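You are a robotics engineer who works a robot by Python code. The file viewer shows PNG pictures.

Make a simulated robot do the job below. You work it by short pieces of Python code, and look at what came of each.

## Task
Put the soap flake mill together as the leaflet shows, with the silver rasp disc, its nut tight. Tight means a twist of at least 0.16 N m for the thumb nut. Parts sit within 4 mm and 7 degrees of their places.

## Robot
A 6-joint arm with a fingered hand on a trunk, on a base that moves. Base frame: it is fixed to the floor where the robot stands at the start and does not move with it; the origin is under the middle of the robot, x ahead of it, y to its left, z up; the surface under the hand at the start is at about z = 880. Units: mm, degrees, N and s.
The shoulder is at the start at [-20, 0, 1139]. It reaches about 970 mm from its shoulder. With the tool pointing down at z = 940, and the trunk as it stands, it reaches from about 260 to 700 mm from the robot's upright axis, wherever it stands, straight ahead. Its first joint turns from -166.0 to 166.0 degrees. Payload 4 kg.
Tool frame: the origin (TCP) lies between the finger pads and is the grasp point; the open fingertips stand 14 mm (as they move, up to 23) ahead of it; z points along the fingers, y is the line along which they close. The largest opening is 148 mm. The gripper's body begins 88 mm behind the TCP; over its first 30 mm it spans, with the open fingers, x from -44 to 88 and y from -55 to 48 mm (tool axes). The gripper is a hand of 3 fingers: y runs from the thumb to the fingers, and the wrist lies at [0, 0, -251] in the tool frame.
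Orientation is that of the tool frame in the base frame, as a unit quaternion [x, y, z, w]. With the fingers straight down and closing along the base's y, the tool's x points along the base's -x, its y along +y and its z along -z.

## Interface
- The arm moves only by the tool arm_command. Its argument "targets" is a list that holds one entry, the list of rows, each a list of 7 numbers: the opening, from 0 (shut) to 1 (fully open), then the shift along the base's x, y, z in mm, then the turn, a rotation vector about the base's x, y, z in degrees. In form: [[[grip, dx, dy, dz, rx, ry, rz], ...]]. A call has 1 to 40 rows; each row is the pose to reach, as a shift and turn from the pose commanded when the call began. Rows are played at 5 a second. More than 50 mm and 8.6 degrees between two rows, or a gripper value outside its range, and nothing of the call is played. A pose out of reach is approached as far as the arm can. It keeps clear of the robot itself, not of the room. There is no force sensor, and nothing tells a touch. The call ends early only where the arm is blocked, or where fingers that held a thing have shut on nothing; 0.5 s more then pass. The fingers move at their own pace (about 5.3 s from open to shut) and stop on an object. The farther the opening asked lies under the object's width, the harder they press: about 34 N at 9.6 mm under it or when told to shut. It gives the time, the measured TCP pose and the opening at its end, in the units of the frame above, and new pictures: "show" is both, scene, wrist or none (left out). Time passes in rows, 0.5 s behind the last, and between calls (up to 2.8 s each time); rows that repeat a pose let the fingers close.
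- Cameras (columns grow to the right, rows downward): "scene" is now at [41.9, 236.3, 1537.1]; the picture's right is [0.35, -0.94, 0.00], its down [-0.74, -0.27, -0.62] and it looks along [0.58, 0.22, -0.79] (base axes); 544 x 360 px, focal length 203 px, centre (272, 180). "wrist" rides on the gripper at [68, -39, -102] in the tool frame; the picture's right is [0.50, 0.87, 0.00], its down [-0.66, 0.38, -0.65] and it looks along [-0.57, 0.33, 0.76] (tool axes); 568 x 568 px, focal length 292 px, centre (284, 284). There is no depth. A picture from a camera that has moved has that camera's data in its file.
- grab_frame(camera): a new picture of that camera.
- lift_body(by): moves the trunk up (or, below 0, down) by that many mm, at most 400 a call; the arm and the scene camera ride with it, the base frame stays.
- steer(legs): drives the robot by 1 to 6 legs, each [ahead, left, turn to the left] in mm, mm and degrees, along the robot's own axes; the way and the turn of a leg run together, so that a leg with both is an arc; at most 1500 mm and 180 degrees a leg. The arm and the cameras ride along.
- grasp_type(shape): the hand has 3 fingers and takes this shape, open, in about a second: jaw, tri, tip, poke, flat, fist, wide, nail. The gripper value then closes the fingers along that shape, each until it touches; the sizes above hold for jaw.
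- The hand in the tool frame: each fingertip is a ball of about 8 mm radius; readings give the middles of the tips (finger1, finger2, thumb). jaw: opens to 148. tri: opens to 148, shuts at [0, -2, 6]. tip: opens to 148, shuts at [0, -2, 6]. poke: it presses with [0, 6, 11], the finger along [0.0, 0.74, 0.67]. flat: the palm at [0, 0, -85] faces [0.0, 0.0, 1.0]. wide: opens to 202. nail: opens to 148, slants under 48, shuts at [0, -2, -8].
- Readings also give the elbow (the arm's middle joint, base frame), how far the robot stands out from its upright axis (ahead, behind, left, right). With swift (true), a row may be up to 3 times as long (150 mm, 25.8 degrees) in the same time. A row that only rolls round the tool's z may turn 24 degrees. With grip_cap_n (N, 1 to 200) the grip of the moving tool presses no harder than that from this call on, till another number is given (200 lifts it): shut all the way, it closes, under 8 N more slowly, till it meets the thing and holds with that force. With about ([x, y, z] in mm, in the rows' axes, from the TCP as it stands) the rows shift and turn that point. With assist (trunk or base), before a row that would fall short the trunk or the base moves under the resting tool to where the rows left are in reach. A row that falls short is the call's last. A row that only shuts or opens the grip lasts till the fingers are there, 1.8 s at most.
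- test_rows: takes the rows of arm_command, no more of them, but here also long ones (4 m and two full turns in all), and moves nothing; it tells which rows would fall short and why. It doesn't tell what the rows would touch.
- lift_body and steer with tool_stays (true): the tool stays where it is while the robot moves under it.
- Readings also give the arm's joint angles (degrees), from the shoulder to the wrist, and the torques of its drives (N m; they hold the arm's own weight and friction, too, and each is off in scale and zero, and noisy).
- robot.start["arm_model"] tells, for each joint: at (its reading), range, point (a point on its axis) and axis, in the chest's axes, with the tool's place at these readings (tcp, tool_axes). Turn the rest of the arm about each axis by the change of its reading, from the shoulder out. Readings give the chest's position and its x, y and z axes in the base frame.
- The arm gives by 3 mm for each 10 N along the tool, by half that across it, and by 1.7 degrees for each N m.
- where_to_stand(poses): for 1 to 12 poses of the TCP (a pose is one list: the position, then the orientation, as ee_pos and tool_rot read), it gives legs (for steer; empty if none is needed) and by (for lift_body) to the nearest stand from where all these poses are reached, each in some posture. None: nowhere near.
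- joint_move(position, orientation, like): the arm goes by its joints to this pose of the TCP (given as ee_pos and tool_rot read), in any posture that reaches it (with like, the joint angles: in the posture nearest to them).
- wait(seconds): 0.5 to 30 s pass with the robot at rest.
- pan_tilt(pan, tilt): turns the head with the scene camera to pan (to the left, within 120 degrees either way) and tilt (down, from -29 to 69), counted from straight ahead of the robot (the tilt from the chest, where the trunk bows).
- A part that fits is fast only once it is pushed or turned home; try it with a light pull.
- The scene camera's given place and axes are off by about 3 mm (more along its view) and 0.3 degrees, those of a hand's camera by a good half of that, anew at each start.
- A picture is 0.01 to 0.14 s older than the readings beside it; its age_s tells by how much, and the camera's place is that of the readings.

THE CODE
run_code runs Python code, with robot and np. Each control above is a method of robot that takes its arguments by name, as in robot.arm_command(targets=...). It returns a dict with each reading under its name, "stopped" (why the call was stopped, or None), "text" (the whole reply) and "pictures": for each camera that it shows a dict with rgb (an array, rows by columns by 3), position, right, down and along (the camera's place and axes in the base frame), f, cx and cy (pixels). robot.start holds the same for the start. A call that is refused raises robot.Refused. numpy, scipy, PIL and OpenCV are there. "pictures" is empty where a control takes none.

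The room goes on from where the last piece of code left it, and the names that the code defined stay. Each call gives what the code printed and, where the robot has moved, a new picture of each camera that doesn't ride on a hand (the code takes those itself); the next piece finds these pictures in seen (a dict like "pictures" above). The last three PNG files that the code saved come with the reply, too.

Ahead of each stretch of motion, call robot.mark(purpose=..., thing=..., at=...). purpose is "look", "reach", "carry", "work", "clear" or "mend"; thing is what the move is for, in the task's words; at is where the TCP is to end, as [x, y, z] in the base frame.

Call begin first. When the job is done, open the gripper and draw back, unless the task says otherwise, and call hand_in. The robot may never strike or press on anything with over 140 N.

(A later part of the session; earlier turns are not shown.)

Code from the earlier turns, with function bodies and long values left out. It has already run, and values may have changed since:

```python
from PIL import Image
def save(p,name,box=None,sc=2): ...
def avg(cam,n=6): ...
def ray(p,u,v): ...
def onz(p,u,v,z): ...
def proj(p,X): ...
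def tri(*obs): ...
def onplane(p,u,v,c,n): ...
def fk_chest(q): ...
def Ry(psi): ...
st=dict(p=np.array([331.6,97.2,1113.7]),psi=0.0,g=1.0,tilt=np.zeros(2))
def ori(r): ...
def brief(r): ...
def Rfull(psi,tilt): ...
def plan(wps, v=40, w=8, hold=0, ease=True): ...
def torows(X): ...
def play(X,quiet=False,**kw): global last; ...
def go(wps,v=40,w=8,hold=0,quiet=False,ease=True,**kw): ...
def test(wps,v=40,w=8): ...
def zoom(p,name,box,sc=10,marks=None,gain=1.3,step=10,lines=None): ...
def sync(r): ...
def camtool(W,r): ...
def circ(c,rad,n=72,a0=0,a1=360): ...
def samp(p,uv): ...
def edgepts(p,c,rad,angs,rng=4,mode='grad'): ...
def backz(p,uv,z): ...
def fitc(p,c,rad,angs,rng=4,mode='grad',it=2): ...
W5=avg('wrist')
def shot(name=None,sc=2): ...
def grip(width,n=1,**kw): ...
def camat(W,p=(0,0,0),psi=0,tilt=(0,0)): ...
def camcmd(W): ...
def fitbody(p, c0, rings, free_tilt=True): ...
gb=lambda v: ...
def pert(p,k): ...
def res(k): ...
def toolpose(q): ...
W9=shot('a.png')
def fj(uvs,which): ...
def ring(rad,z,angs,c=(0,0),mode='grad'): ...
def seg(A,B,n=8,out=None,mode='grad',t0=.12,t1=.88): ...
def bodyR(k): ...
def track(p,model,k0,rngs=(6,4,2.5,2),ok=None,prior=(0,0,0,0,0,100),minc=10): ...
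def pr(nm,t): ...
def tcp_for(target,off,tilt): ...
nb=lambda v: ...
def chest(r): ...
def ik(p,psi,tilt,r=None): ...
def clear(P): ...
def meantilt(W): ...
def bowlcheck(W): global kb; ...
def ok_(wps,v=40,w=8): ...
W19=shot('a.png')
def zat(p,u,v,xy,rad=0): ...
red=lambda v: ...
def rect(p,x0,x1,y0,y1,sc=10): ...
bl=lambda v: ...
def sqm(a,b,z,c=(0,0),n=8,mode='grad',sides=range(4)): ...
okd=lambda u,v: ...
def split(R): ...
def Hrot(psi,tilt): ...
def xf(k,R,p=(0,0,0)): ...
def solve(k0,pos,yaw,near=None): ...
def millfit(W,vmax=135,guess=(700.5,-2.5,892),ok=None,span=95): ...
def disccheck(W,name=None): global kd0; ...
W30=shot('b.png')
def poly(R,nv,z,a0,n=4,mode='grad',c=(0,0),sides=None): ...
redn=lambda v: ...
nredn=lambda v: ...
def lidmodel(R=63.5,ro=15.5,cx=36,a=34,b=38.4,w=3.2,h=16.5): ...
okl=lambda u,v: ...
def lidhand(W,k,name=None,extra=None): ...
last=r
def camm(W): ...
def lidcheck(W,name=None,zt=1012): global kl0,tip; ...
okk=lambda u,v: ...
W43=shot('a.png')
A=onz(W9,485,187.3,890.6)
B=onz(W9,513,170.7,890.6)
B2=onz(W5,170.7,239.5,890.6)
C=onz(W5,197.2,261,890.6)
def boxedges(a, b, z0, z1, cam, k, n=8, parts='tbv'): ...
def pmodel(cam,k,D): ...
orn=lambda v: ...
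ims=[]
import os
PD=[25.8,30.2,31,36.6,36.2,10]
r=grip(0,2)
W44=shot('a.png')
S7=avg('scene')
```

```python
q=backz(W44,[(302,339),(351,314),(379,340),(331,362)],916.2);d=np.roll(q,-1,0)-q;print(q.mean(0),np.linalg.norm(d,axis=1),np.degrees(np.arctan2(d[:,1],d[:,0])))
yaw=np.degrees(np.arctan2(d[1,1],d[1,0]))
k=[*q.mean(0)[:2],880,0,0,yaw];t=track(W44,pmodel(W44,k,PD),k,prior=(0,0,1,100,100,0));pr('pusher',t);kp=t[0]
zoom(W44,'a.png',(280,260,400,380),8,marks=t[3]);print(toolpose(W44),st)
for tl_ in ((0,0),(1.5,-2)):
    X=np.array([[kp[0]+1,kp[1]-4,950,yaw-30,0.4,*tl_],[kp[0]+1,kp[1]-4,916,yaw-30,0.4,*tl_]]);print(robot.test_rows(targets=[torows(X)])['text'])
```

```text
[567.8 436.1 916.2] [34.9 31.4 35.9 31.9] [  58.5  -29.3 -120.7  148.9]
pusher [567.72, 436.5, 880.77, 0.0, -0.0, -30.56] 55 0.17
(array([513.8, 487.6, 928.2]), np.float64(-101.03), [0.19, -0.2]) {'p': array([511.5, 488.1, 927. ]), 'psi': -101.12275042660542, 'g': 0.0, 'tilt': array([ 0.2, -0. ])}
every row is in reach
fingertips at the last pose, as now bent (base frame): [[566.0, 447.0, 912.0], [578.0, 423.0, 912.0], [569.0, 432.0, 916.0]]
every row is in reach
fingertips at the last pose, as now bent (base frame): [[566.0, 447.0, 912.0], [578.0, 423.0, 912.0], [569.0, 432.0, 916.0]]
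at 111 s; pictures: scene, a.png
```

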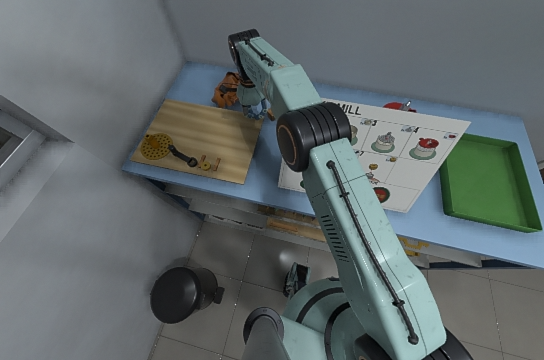

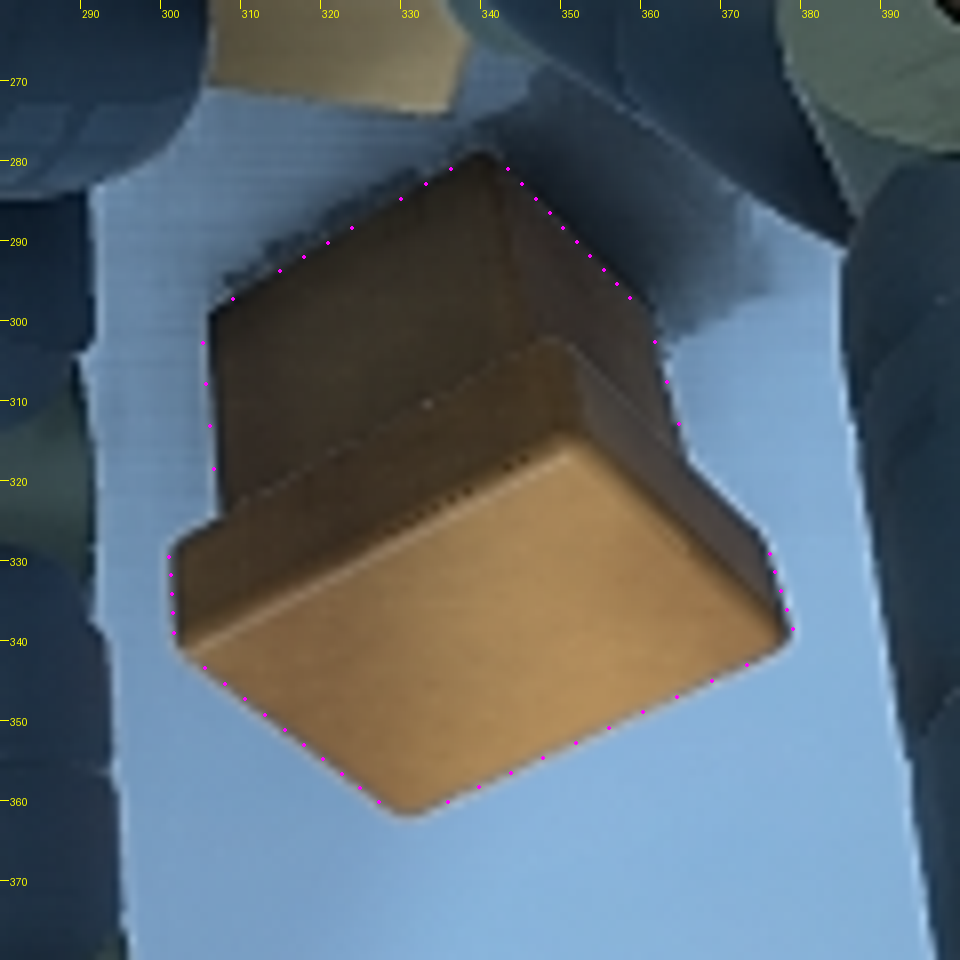

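```python
robot.mark(purpose='mend',thing='wooden pusher',at=[571,434,917])
st['g']=0.03
wp=[(525,472,945,-90,35,0.3,-0.3),(555,447,948,-70,60,0.6,-0.7),(571,434,940,-60.6,60,0.6,-0.7)];ok_(wp+[(571,434,917)],v=14,w=6)
r=go(wp,v=14,w=6,grip_cap_n=12)
W45=shot();p=camm(W45);t=track(p,pmodel(p,kp,PD),kp,prior=(0,0,0.5,100,100,0),rngs=(9,6,3,2));pr('pusher',t);print(toolpose(W45))
zoom(W45,'a.png',(180,140,400,360),5,marks=t[3])
```

```text
t 113.2 pos [570.4, 433.3, 940.6] err [-0.6 -0.7  0.6] psi -60.4 tilt [0.83, -0.62] w 59.4 stopped None
  q [-37.0, 66.0, 0.0, 30.1, -3.9, 77.6, 10.6] tq [-2.52, -28.45, -0.55, -7.49, 0.03, -0.2, -0.09] 
  tips [[31.4, 19.0, 6.4], [-32.7, 18.6, 6.4], [0.2, -37.6, 5.9]] chest [-16.6, -20.5, 1143.5] elbow [300.8, 207.9, 1219.7]
pusher [565.73, 435.75, 880.55, 0.0, -0.0, -29.73] 55 0.26
(array([571.9, 433.7, 941.2]), np.float64(-60.44), [0.8, -0.63])
at 113 s; pictures: scene, a.png
```

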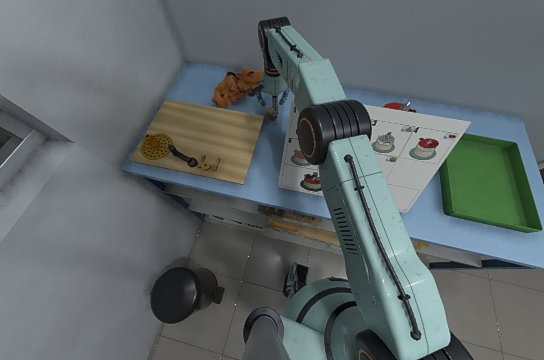

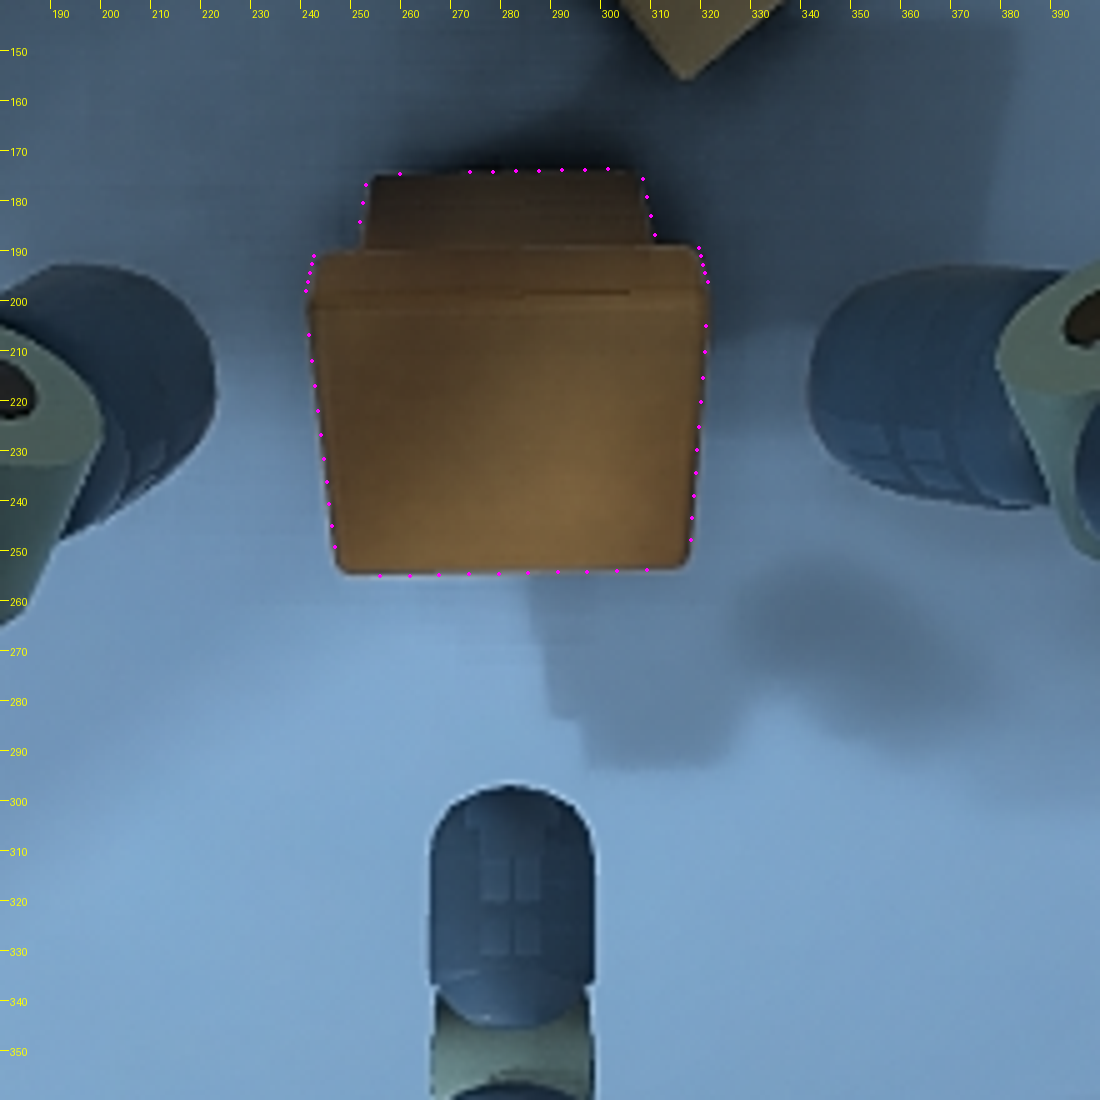

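```python
wp=[(571.8,433.0,917,-60,53)];ok_(wp,v=10);r=go(wp,v=10)
r=grip(0,2,grip_cap_n=12)
def pushhand(W,k,name=None,box=(200,170,370,330),ok=None):
    p=camat(W);k=np.array(k,float);H=PD[4]
    m=pmodel(p,k,PD)+seg([-15.5,-18.3,H-10],[-15.5,18.3,H-10],10,out=[-1,0,0],mode='fall')
    t=track(p,m,k,prior=(0,0,0,.05,.05,0),rngs=(7,5,3,2),ok=ok);pr('pusher in hand',t)
    if name: zoom(W,name,box,7,marks=t[3],gain=1.6)
    return t[0]
W46=shot();kp0=pushhand(W46,[-5.5,-3,-36,0,0,30],'a.png')
```

```text
t 114.2 pos [571.9, 432.5, 917.2] err [ 0.1 -0.5  0.2] psi -60.0 tilt [0.88, -0.77] w 50.2 stopped None
  q [-36.8, 67.5, 0.0, 30.8, -3.9, 75.3, 10.0] tq [-2.26, -28.71, -0.58, -7.38, 0.07, -0.21, -0.13] 
  tips [[28.8, 16.9, 6.4], [-30.2, 16.6, 5.8], [0.2, -34.4, 5.9]] chest [-16.6, -20.5, 1143.5] elbow [304.1, 208.1, 1209.8]
t 116.3 pos [571.8, 432.5, 917.4] err [ 0.  -0.5  0.4] psi -60.0 tilt [0.84, -0.61] w 34.9 stopped None
  q [-36.8, 67.5, 0.0, 30.9, -3.9, 75.3, 10.0] tq [-2.08, -28.24, -0.5, -7.91, 0.06, -0.06, -0.14] 
  tips [[23.9, 15.7, 5.5], [-11.8, 6.8, 4.2], [-0.6, -27.3, 6.6]] chest [-16.7, -20.5, 1143.5] elbow [304.1, 208.1, 1209.8]
pusher in hand [-8.25, -3.68, -35.07, -0.72, 4.32, 30.46] 49 0.27
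at 116 s; pictures: scene, a.png
```

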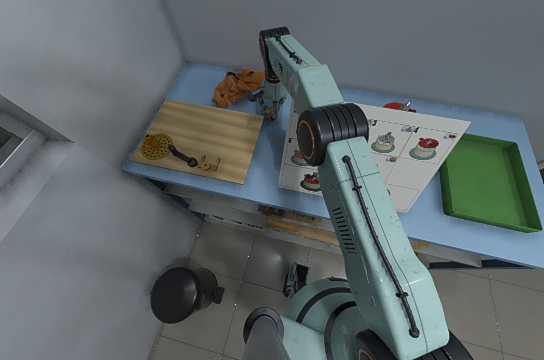

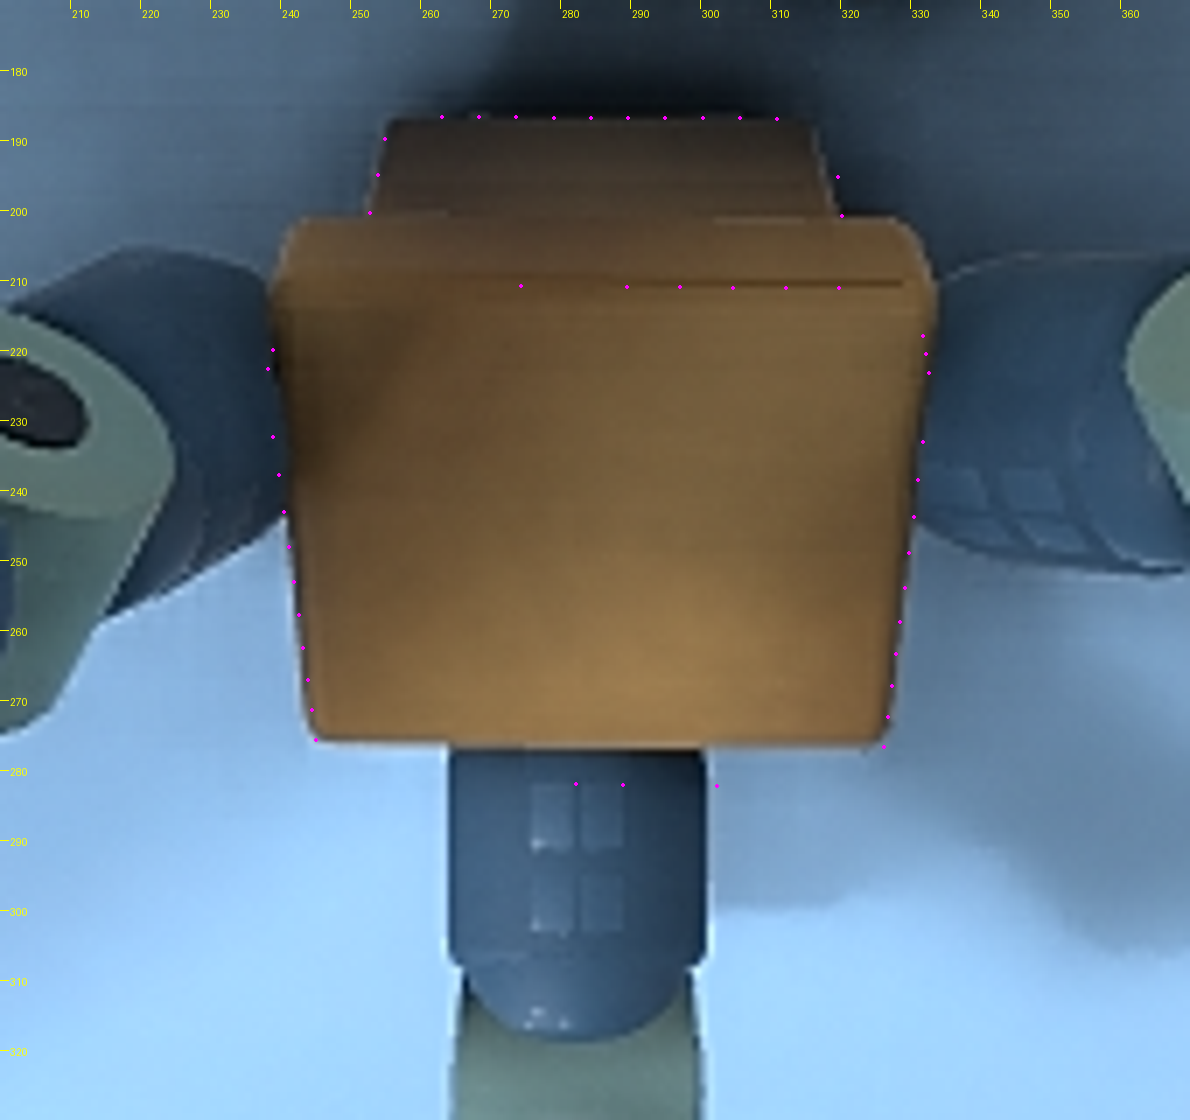

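```python
rb=lambda v:200*(v[:,0]-v[:,2])/(v[:,0]+v[:,2]+60)
def pushhand(W,k,name=None,box=(200,170,370,330),ok=None,mode=rb,rngs=(6,4,3,2)):
    p=camat(W);k=np.array(k,float);H=PD[4]
    m=[(a,b,c,mode) for a,b,c,_ in pmodel(p,k,PD)]+seg([-15.3,-18.3,H-9.6],[-15.3,18.3,H-9.6],10,out=[-1,0,0],mode='fall')
    t=track(p,m,k,prior=(0,0,0,.05,.05,0),rngs=rngs,ok=ok);pr('pusher in hand',t)
    if name: zoom(W,name,box,7,marks=t[3],gain=1.6)
    return t[0]
PD=[25.6,29.8,30.8,36.4,36.0,10]
kp0=pushhand(W46,[-8,-3.5,-36,0,0,30])
robot.mark(purpose='carry',thing='wooden pusher',at=[712,-41,974])
wp=[(571,428,940,-60),(625,300,965,-75,None,0,0),(672,160,985,-92)];ok_(wp,v=24,w=6)
r=go(wp,v=24,w=6)
W47=shot('b.png');kp0=pushhand(W47,kp0,'a.png')
```

```text
pusher in hand [-7.17, -3.94, -35.73, 2.26, -3.86, 29.43] 63 0.22
t 119.9 pos [673.3, 159.2, 985.1] err [ 1.3 -0.8  0.1] psi -91.6 tilt [0.08, -0.24] w 34.9 stopped None
  q [-13.0, 52.2, 0.0, 48.2, -1.5, 72.8, 17.5] tq [-1.12, -26.62, -0.57, -8.04, 0.0, -0.03, -0.13] 
  tips [[25.2, 14.8, 4.3], [-11.1, 7.1, 4.3], [-0.7, -26.5, 5.2]] chest [-16.6, -20.6, 1143.5] elbow [342.7, 64.5, 1302.9]
pusher in hand [-7.45, -4.77, -35.69, 0.25, -2.93, 31.18] 55 0.21
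at 120 s; pictures: scene, b.png, a.png
```

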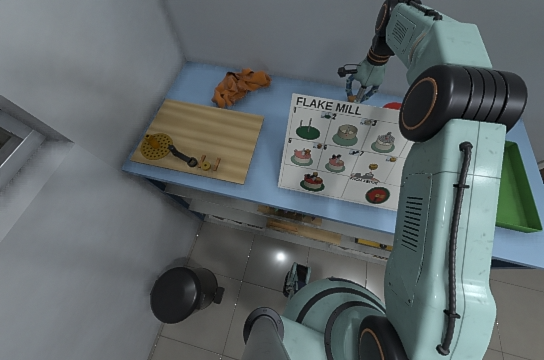

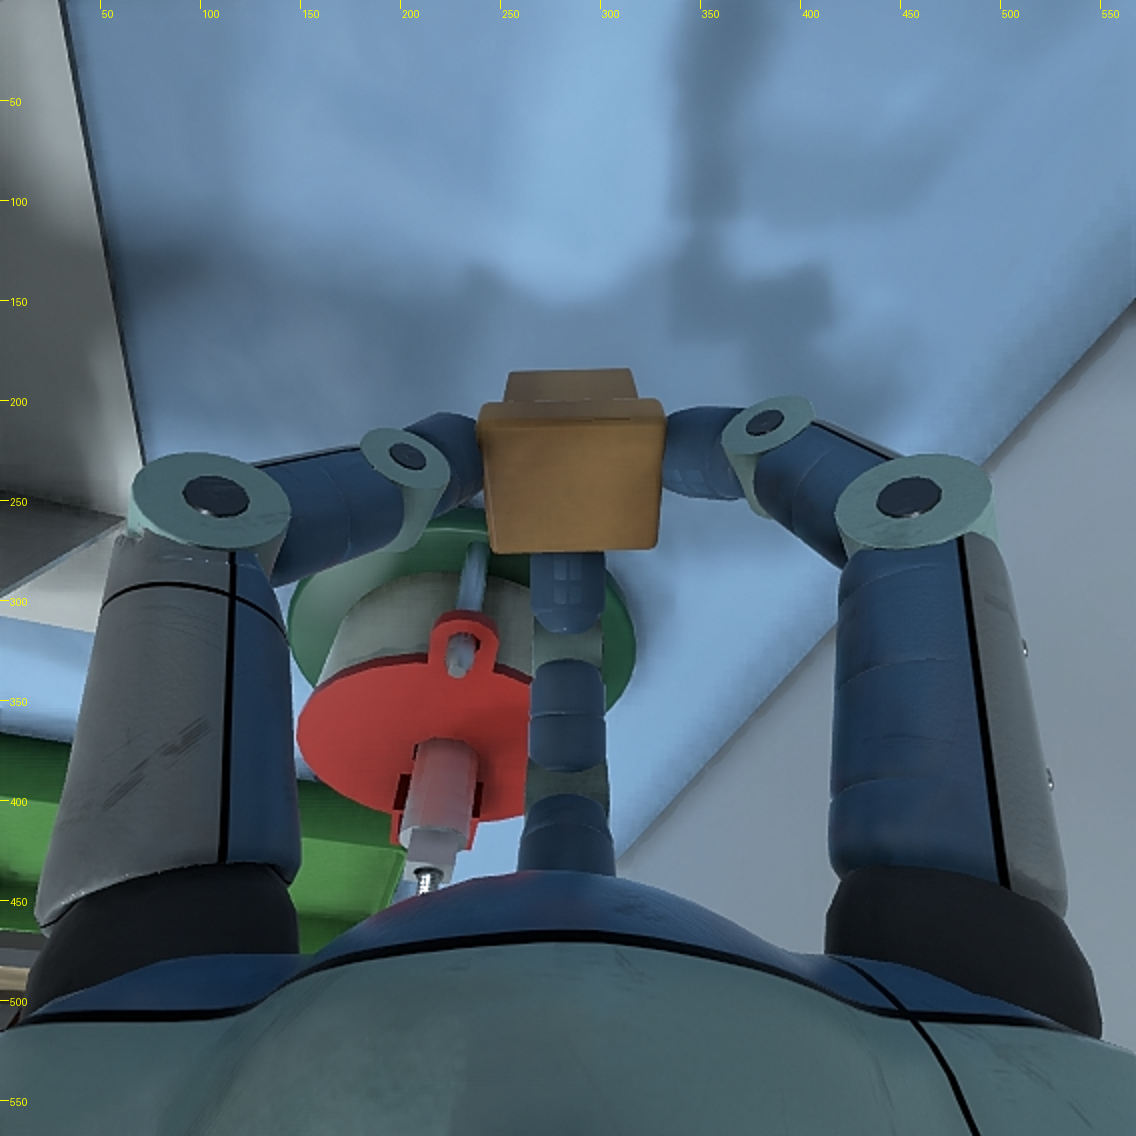

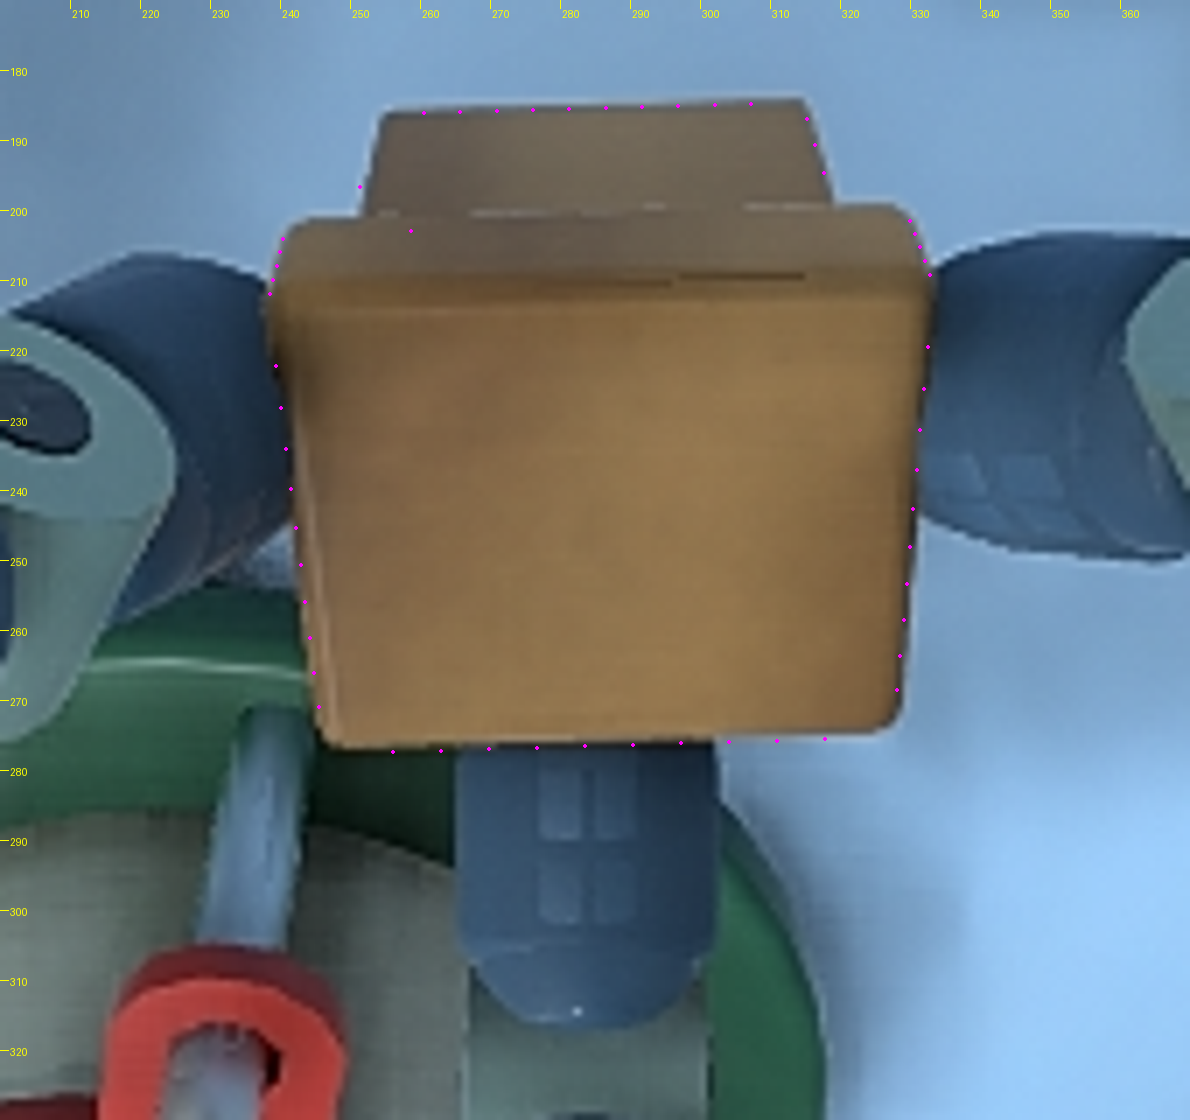

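```python
kcal=pushhand(W45,[-4.5,-3,-59.5,-0.9,-0.4,30.7]);print('true tilt there',xf(np.array([0,0,0,0,0,-29.7]),Hrot(-60.5,meantilt(W45)).inv())[3:])
LY=-74.3
ch=np.array([699.0,-0.8])+36*np.array([np.cos(np.radians(LY)),np.sin(np.radians(LY))])
T=solve(kp0,[*ch,973],LY);print(np.array([x for x in T if x is not None]))
wp=[(684,80,1040,-100,None,1,0),(700,-3,1061,T[3],None,2,0),(709,-39,1052,T[3],None,2.5,0.2),(T[0],T[1],1028,*T[3:]),T];ok_(wp,v=20,w=6)
r=go(wp,v=20,w=6,hold=1)
W48=shot('b.png');zoom(W48,'a.png',(220,120,350,230),10,gain=1.6);print(toolpose(W48))
```

```text
pusher in hand [-3.9, -4.79, -59.37, -0.99, -0.39, 30.68] 62 0.18
true tilt there [-0.9 -0.3 30.8]
[ 711.   -45.7 1008.2 -105.5    2.9   -0.5]
t 123.1 pos [711.6, -48.4, 1007.9] err [ 0.6 -2.7 -0.3] psi -105.3 tilt [2.71, -0.53] w 34.9 stopped None
  q [6.0, 56.0, 0.0, 36.6, 3.6, 80.4, 11.2] tq [0.01, -27.15, -0.53, -7.98, 0.13, -0.04, -0.15] 
  tips [[25.0, 15.3, 6.1], [-12.1, 6.8, 5.6], [-0.7, -26.5, 5.2]] chest [-16.7, -20.5, 1143.5] elbow [363.0, -41.2, 1276.8]
(array([ 714. ,  -48. , 1009.1]), np.float64(-105.23), [2.84, -0.5])
at 123 s; pictures: scene, b.png, a.png
```

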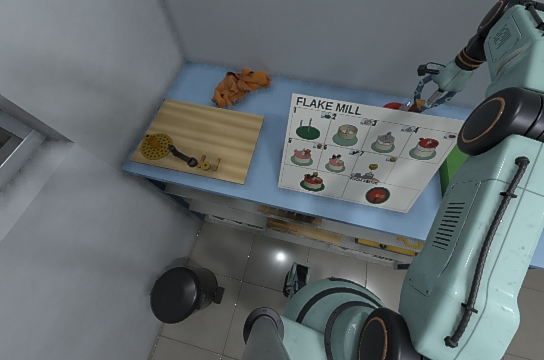

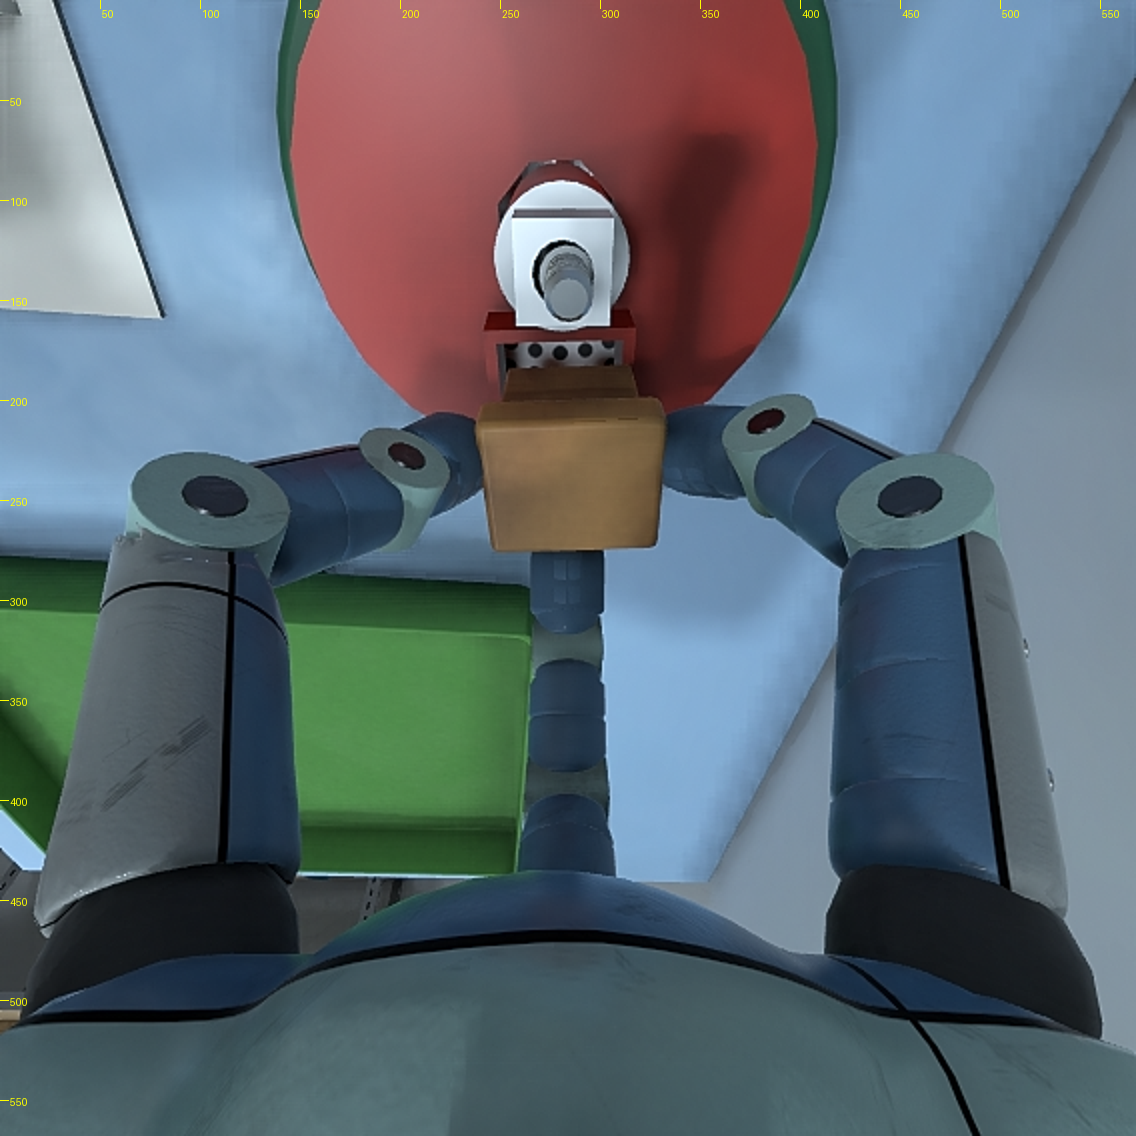

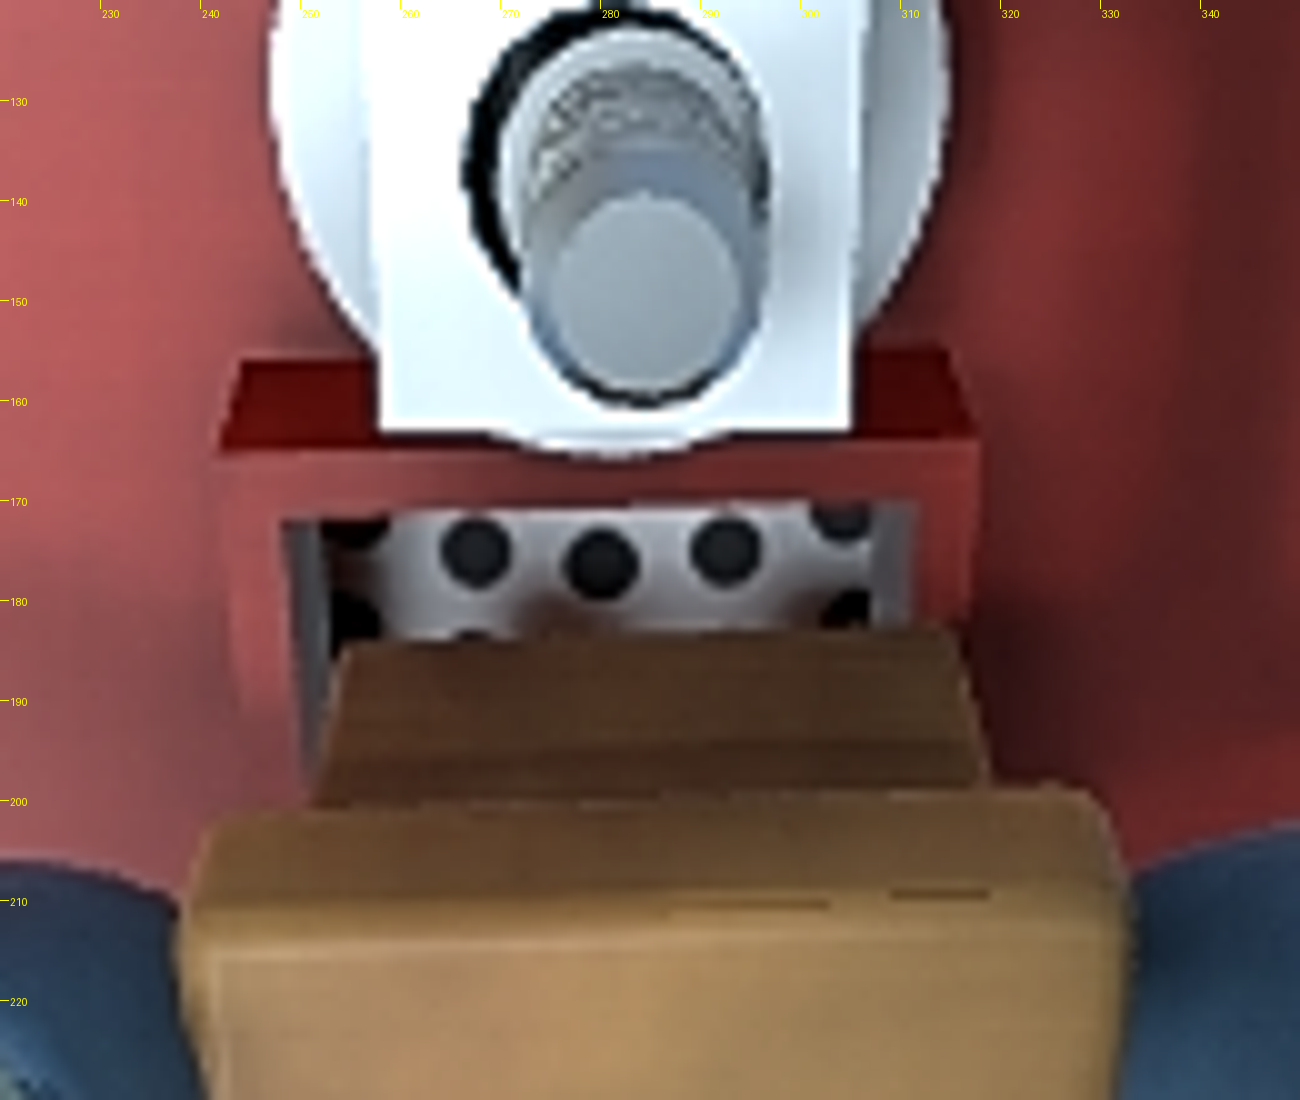

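```python
def pushalign(W,cc,pc,zc=None):
    p=camm(W)
    t=track(p,poly(63.9,24,0,7.5,4,redn,sides=[2,3,4,5,6,16,17,18,19,20]),[697,1,947,0,0,LY],prior=(0,0,0,100,100,100),ok=lambda u,v:v<195,rngs=(9,6,3,2));pr('lid',t)
    zc=zc or t[0][2]+16.5;kw=xf(kp0,Hrot(st['psi'],meantilt(W)),st['p'])
    C=backz(p,cc,zc);Pp=backz(p,pc,kw[2]);e=np.array([np.cos(np.radians(LY)),np.sin(np.radians(LY)),0])
    ang=lambda Q:np.degrees(np.arctan2(*(Q[1]-Q[0])[1::-1]))
    d=C.mean(0)+e*1.0-Pp.mean(0);print('widths',np.linalg.norm(C[1]-C[0]),np.linalg.norm(Pp[1]-Pp[0]),'yaw',ang(C),ang(Pp),'shift',d,'pusher',kw);return d
d=pushalign(W48,[(248.2,172),(311.8,169.8)],[(254.2,184.4),(315,182.5)])
r=go([tuple(st['p']+[d[0],d[1],d[2]+3])],v=4,ease=False,hold=1)
W49=shot();zoom(W49,'a.png',(220,120,350,230),10,gain=1.6)
```

```text
lid [696.4, 2.08, 946.4, -0.0, 0.0, -74.3] 33 0.33
widths 32.06267154261145 29.3706651195955 yaw 16.057942320279135 15.86710978343403 shift [ -2.5   1.2 -10.1] pusher [708.7 -35.5 973.   -0.1   0.  -74.3]
t 123.8 pos [708.7, -46.7, 1003.7] err [ 0.2 -2.3  2.5] psi -105.3 tilt [2.71, -0.53] w 34.9 stopped None
  q [5.8, 55.2, 0.0, 39.3, 3.6, 78.5, 11.2] tq [-0.05, -27.75, -0.38, -7.68, 0.13, -0.14, -0.15] 
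  tips [[25.0, 15.3, 6.1], [-12.1, 6.8, 5.6], [-0.7, -26.5, 5.2]] chest [-16.6, -20.5, 1143.5] elbow [362.3, -37.2, 1283.9]
at 124 s; pictures: scene, a.png
```

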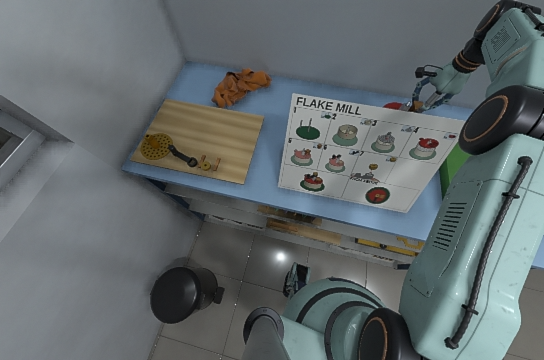

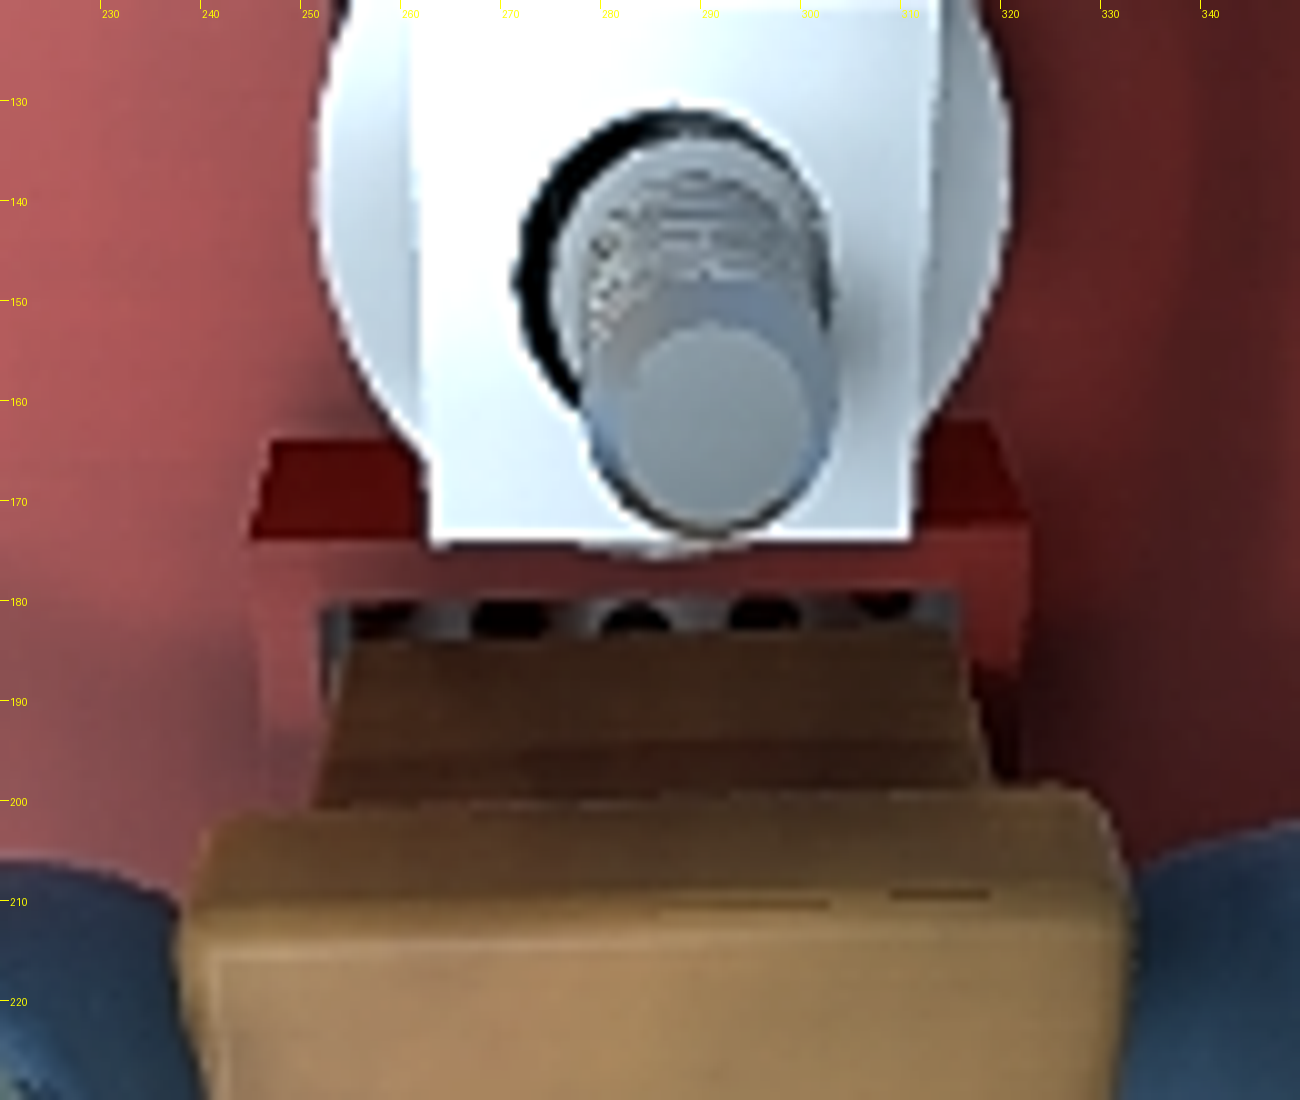

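```python
d=pushalign(W49,[(251.8,180.7),(316.2,178.8)],[(254.2,184.4),(315,182.5)])
assert np.abs(d[:2]).max()<2
p0=st['p'].copy()
r=go([tuple(p0+[d[0]*.7,d[1]*.7,d[2]+1.5]),tuple(p0+[d[0]*.7,d[1]*.7,d[2]-5])],v=3.5,ease=False)
W50=shot();zoom(W50,'a.png',(210,140,360,290),8,gain=1.6);print(toolpose(W50))
```

```text
lid [696.31, 1.7, 945.57, -0.0, 0.0, -74.3] 31 0.42
widths 31.70624398720854 29.3705298154213 yaw 15.771632799601782 15.869819985078395 shift [-0.1 -0.5 -3.8] pusher [706.3 -34.3 965.9  -0.1   0.  -74.3]
t 124.8 pos [709.1, -45.3, 992.7] err [ 0.6 -0.5  0.4] psi -105.3 tilt [2.71, -0.53] w 34.9 stopped None
  q [5.8, 55.5, 0.0, 40.2, 3.6, 77.3, 11.2] tq [0.02, -27.57, -0.56, -7.56, 0.08, -0.17, -0.14] 
  tips [[25.0, 15.3, 6.1], [-12.1, 6.8, 5.6], [-0.7, -26.5, 5.2]] chest [-16.6, -20.5, 1143.5] elbow [361.7, -38.9, 1278.6]
(array([711.5, -46.3, 993.1]), np.float64(-105.3), [2.86, -0.56])
at 125 s; pictures: scene, a.png
```

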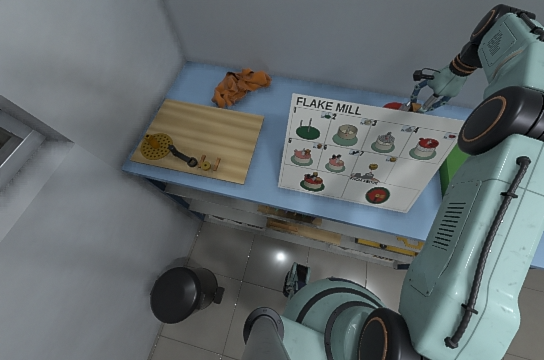

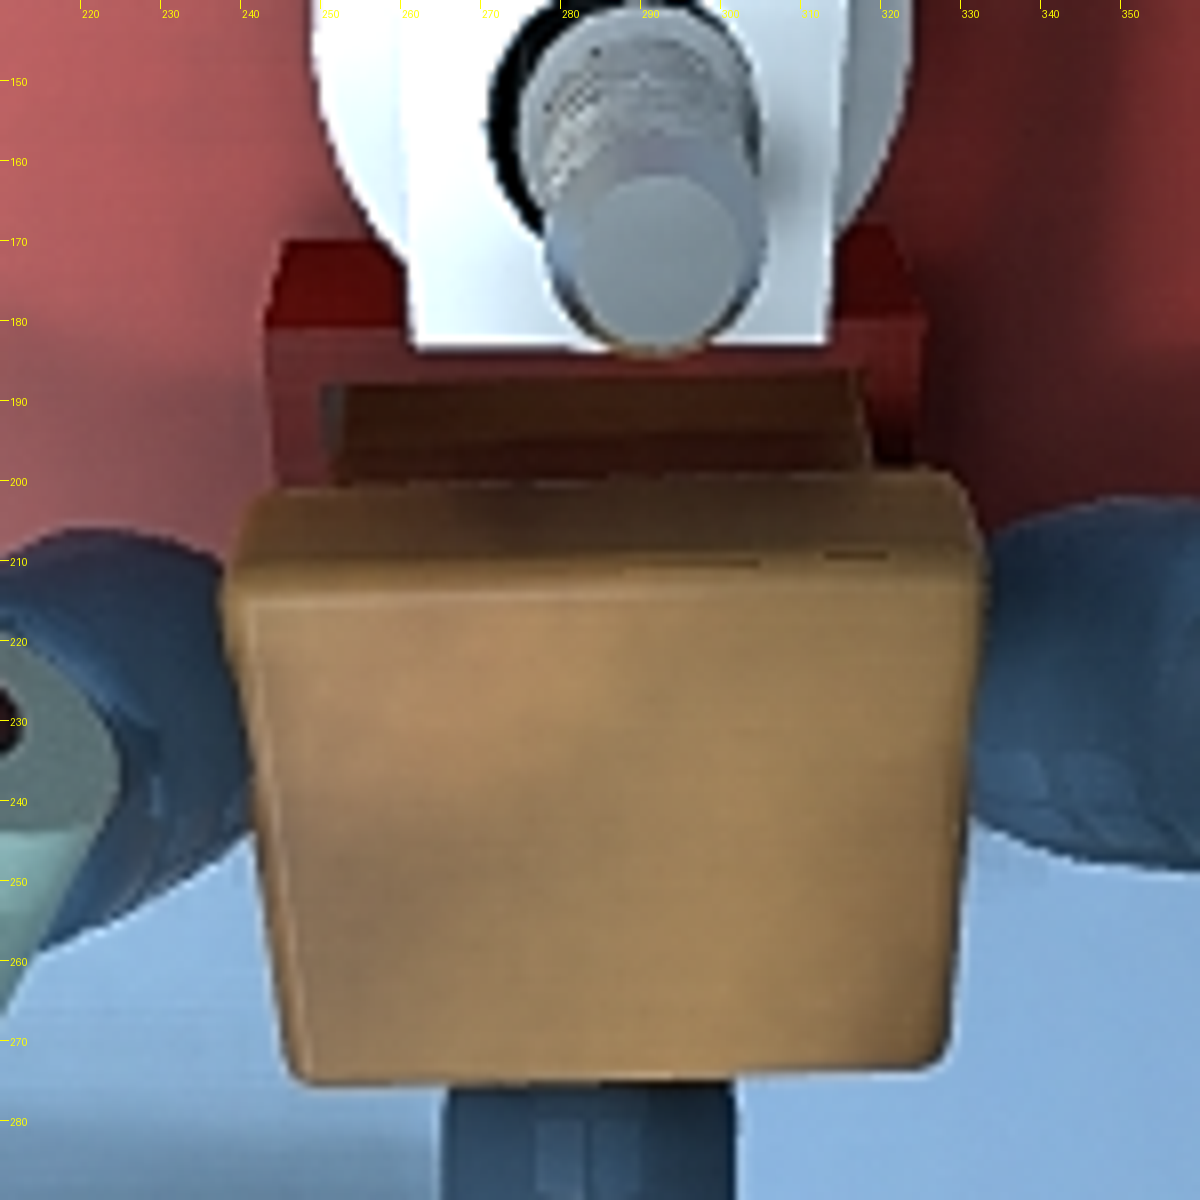

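```python
r=go([tuple(st['p']+[-0.4,0,-19.5])],v=5)
W51=shot()
robot.mark(purpose='clear',thing='wooden pusher',at=[700,-20,1045])
r=grip(60,1)
r=go([(707,-44,1005,-105,62,0,0),(702,-25,1045,-105)],v=22)
W52=shot('b.png');zoom(W52,'a.png',(220,100,350,240),8,gain=1.5);print(toolpose(W52))
```

```text
t 126.5 pos [709.0, -44.8, 975.3] err [0.9 0.  2.5] psi -105.4 tilt [2.87, -0.55] w 35.1 stopped None
  q [5.9, 56.0, 0.0, 42.2, 3.7, 74.8, 11.0] tq [0.2, -23.55, -0.49, -6.14, 0.04, 0.09, -0.17] 
  tips [[24.9, 15.4, 5.5], [-12.0, 6.9, 5.5], [-0.7, -26.5, 5.2]] chest [-16.9, -20.5, 1143.5] elbow [365.5, -38.3, 1276.9]
t 127.6 pos [709.9, -44.9, 973.3] err [ 1.8 -0.1  0.5] psi -105.4 tilt [2.71, -0.53] w 59.7 stopped None
  q [5.8, 56.1, 0.0, 42.4, 3.6, 74.5, 11.0] tq [-0.14, -27.69, -0.46, -7.82, 0.12, -0.13, -0.1] 
  tips [[34.8, 19.1, 6.2], [-31.4, 19.0, 5.9], [0.8, -37.5, 5.5]] chest [-16.6, -20.5, 1143.5] elbow [365.5, -38.3, 1276.9]
t 128.9 pos [702.8, -27.3, 1044.7] err [ 0.8 -2.3 -0.3] psi -104.7 tilt [-0.02, -0.16] w 60.8 stopped None
  q [3.2, 52.3, 0.0, 37.9, 0.4, 83.0, 14.0] tq [-0.33, -26.57, -0.39, -7.96, 0.17, -0.03, -0.09] 
  tips [[32.7, 19.4, 6.3], [-33.4, 20.2, 5.8], [0.8, -38.8, 6.0]] chest [-16.7, -20.6, 1143.5] elbow [350.1, -20.7, 1297.9]
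(array([ 703.4,  -25.5, 1045.4]), np.float64(-104.71), [0.14, -0.08])
at 129 s; pictures: scene, b.png, a.png
```

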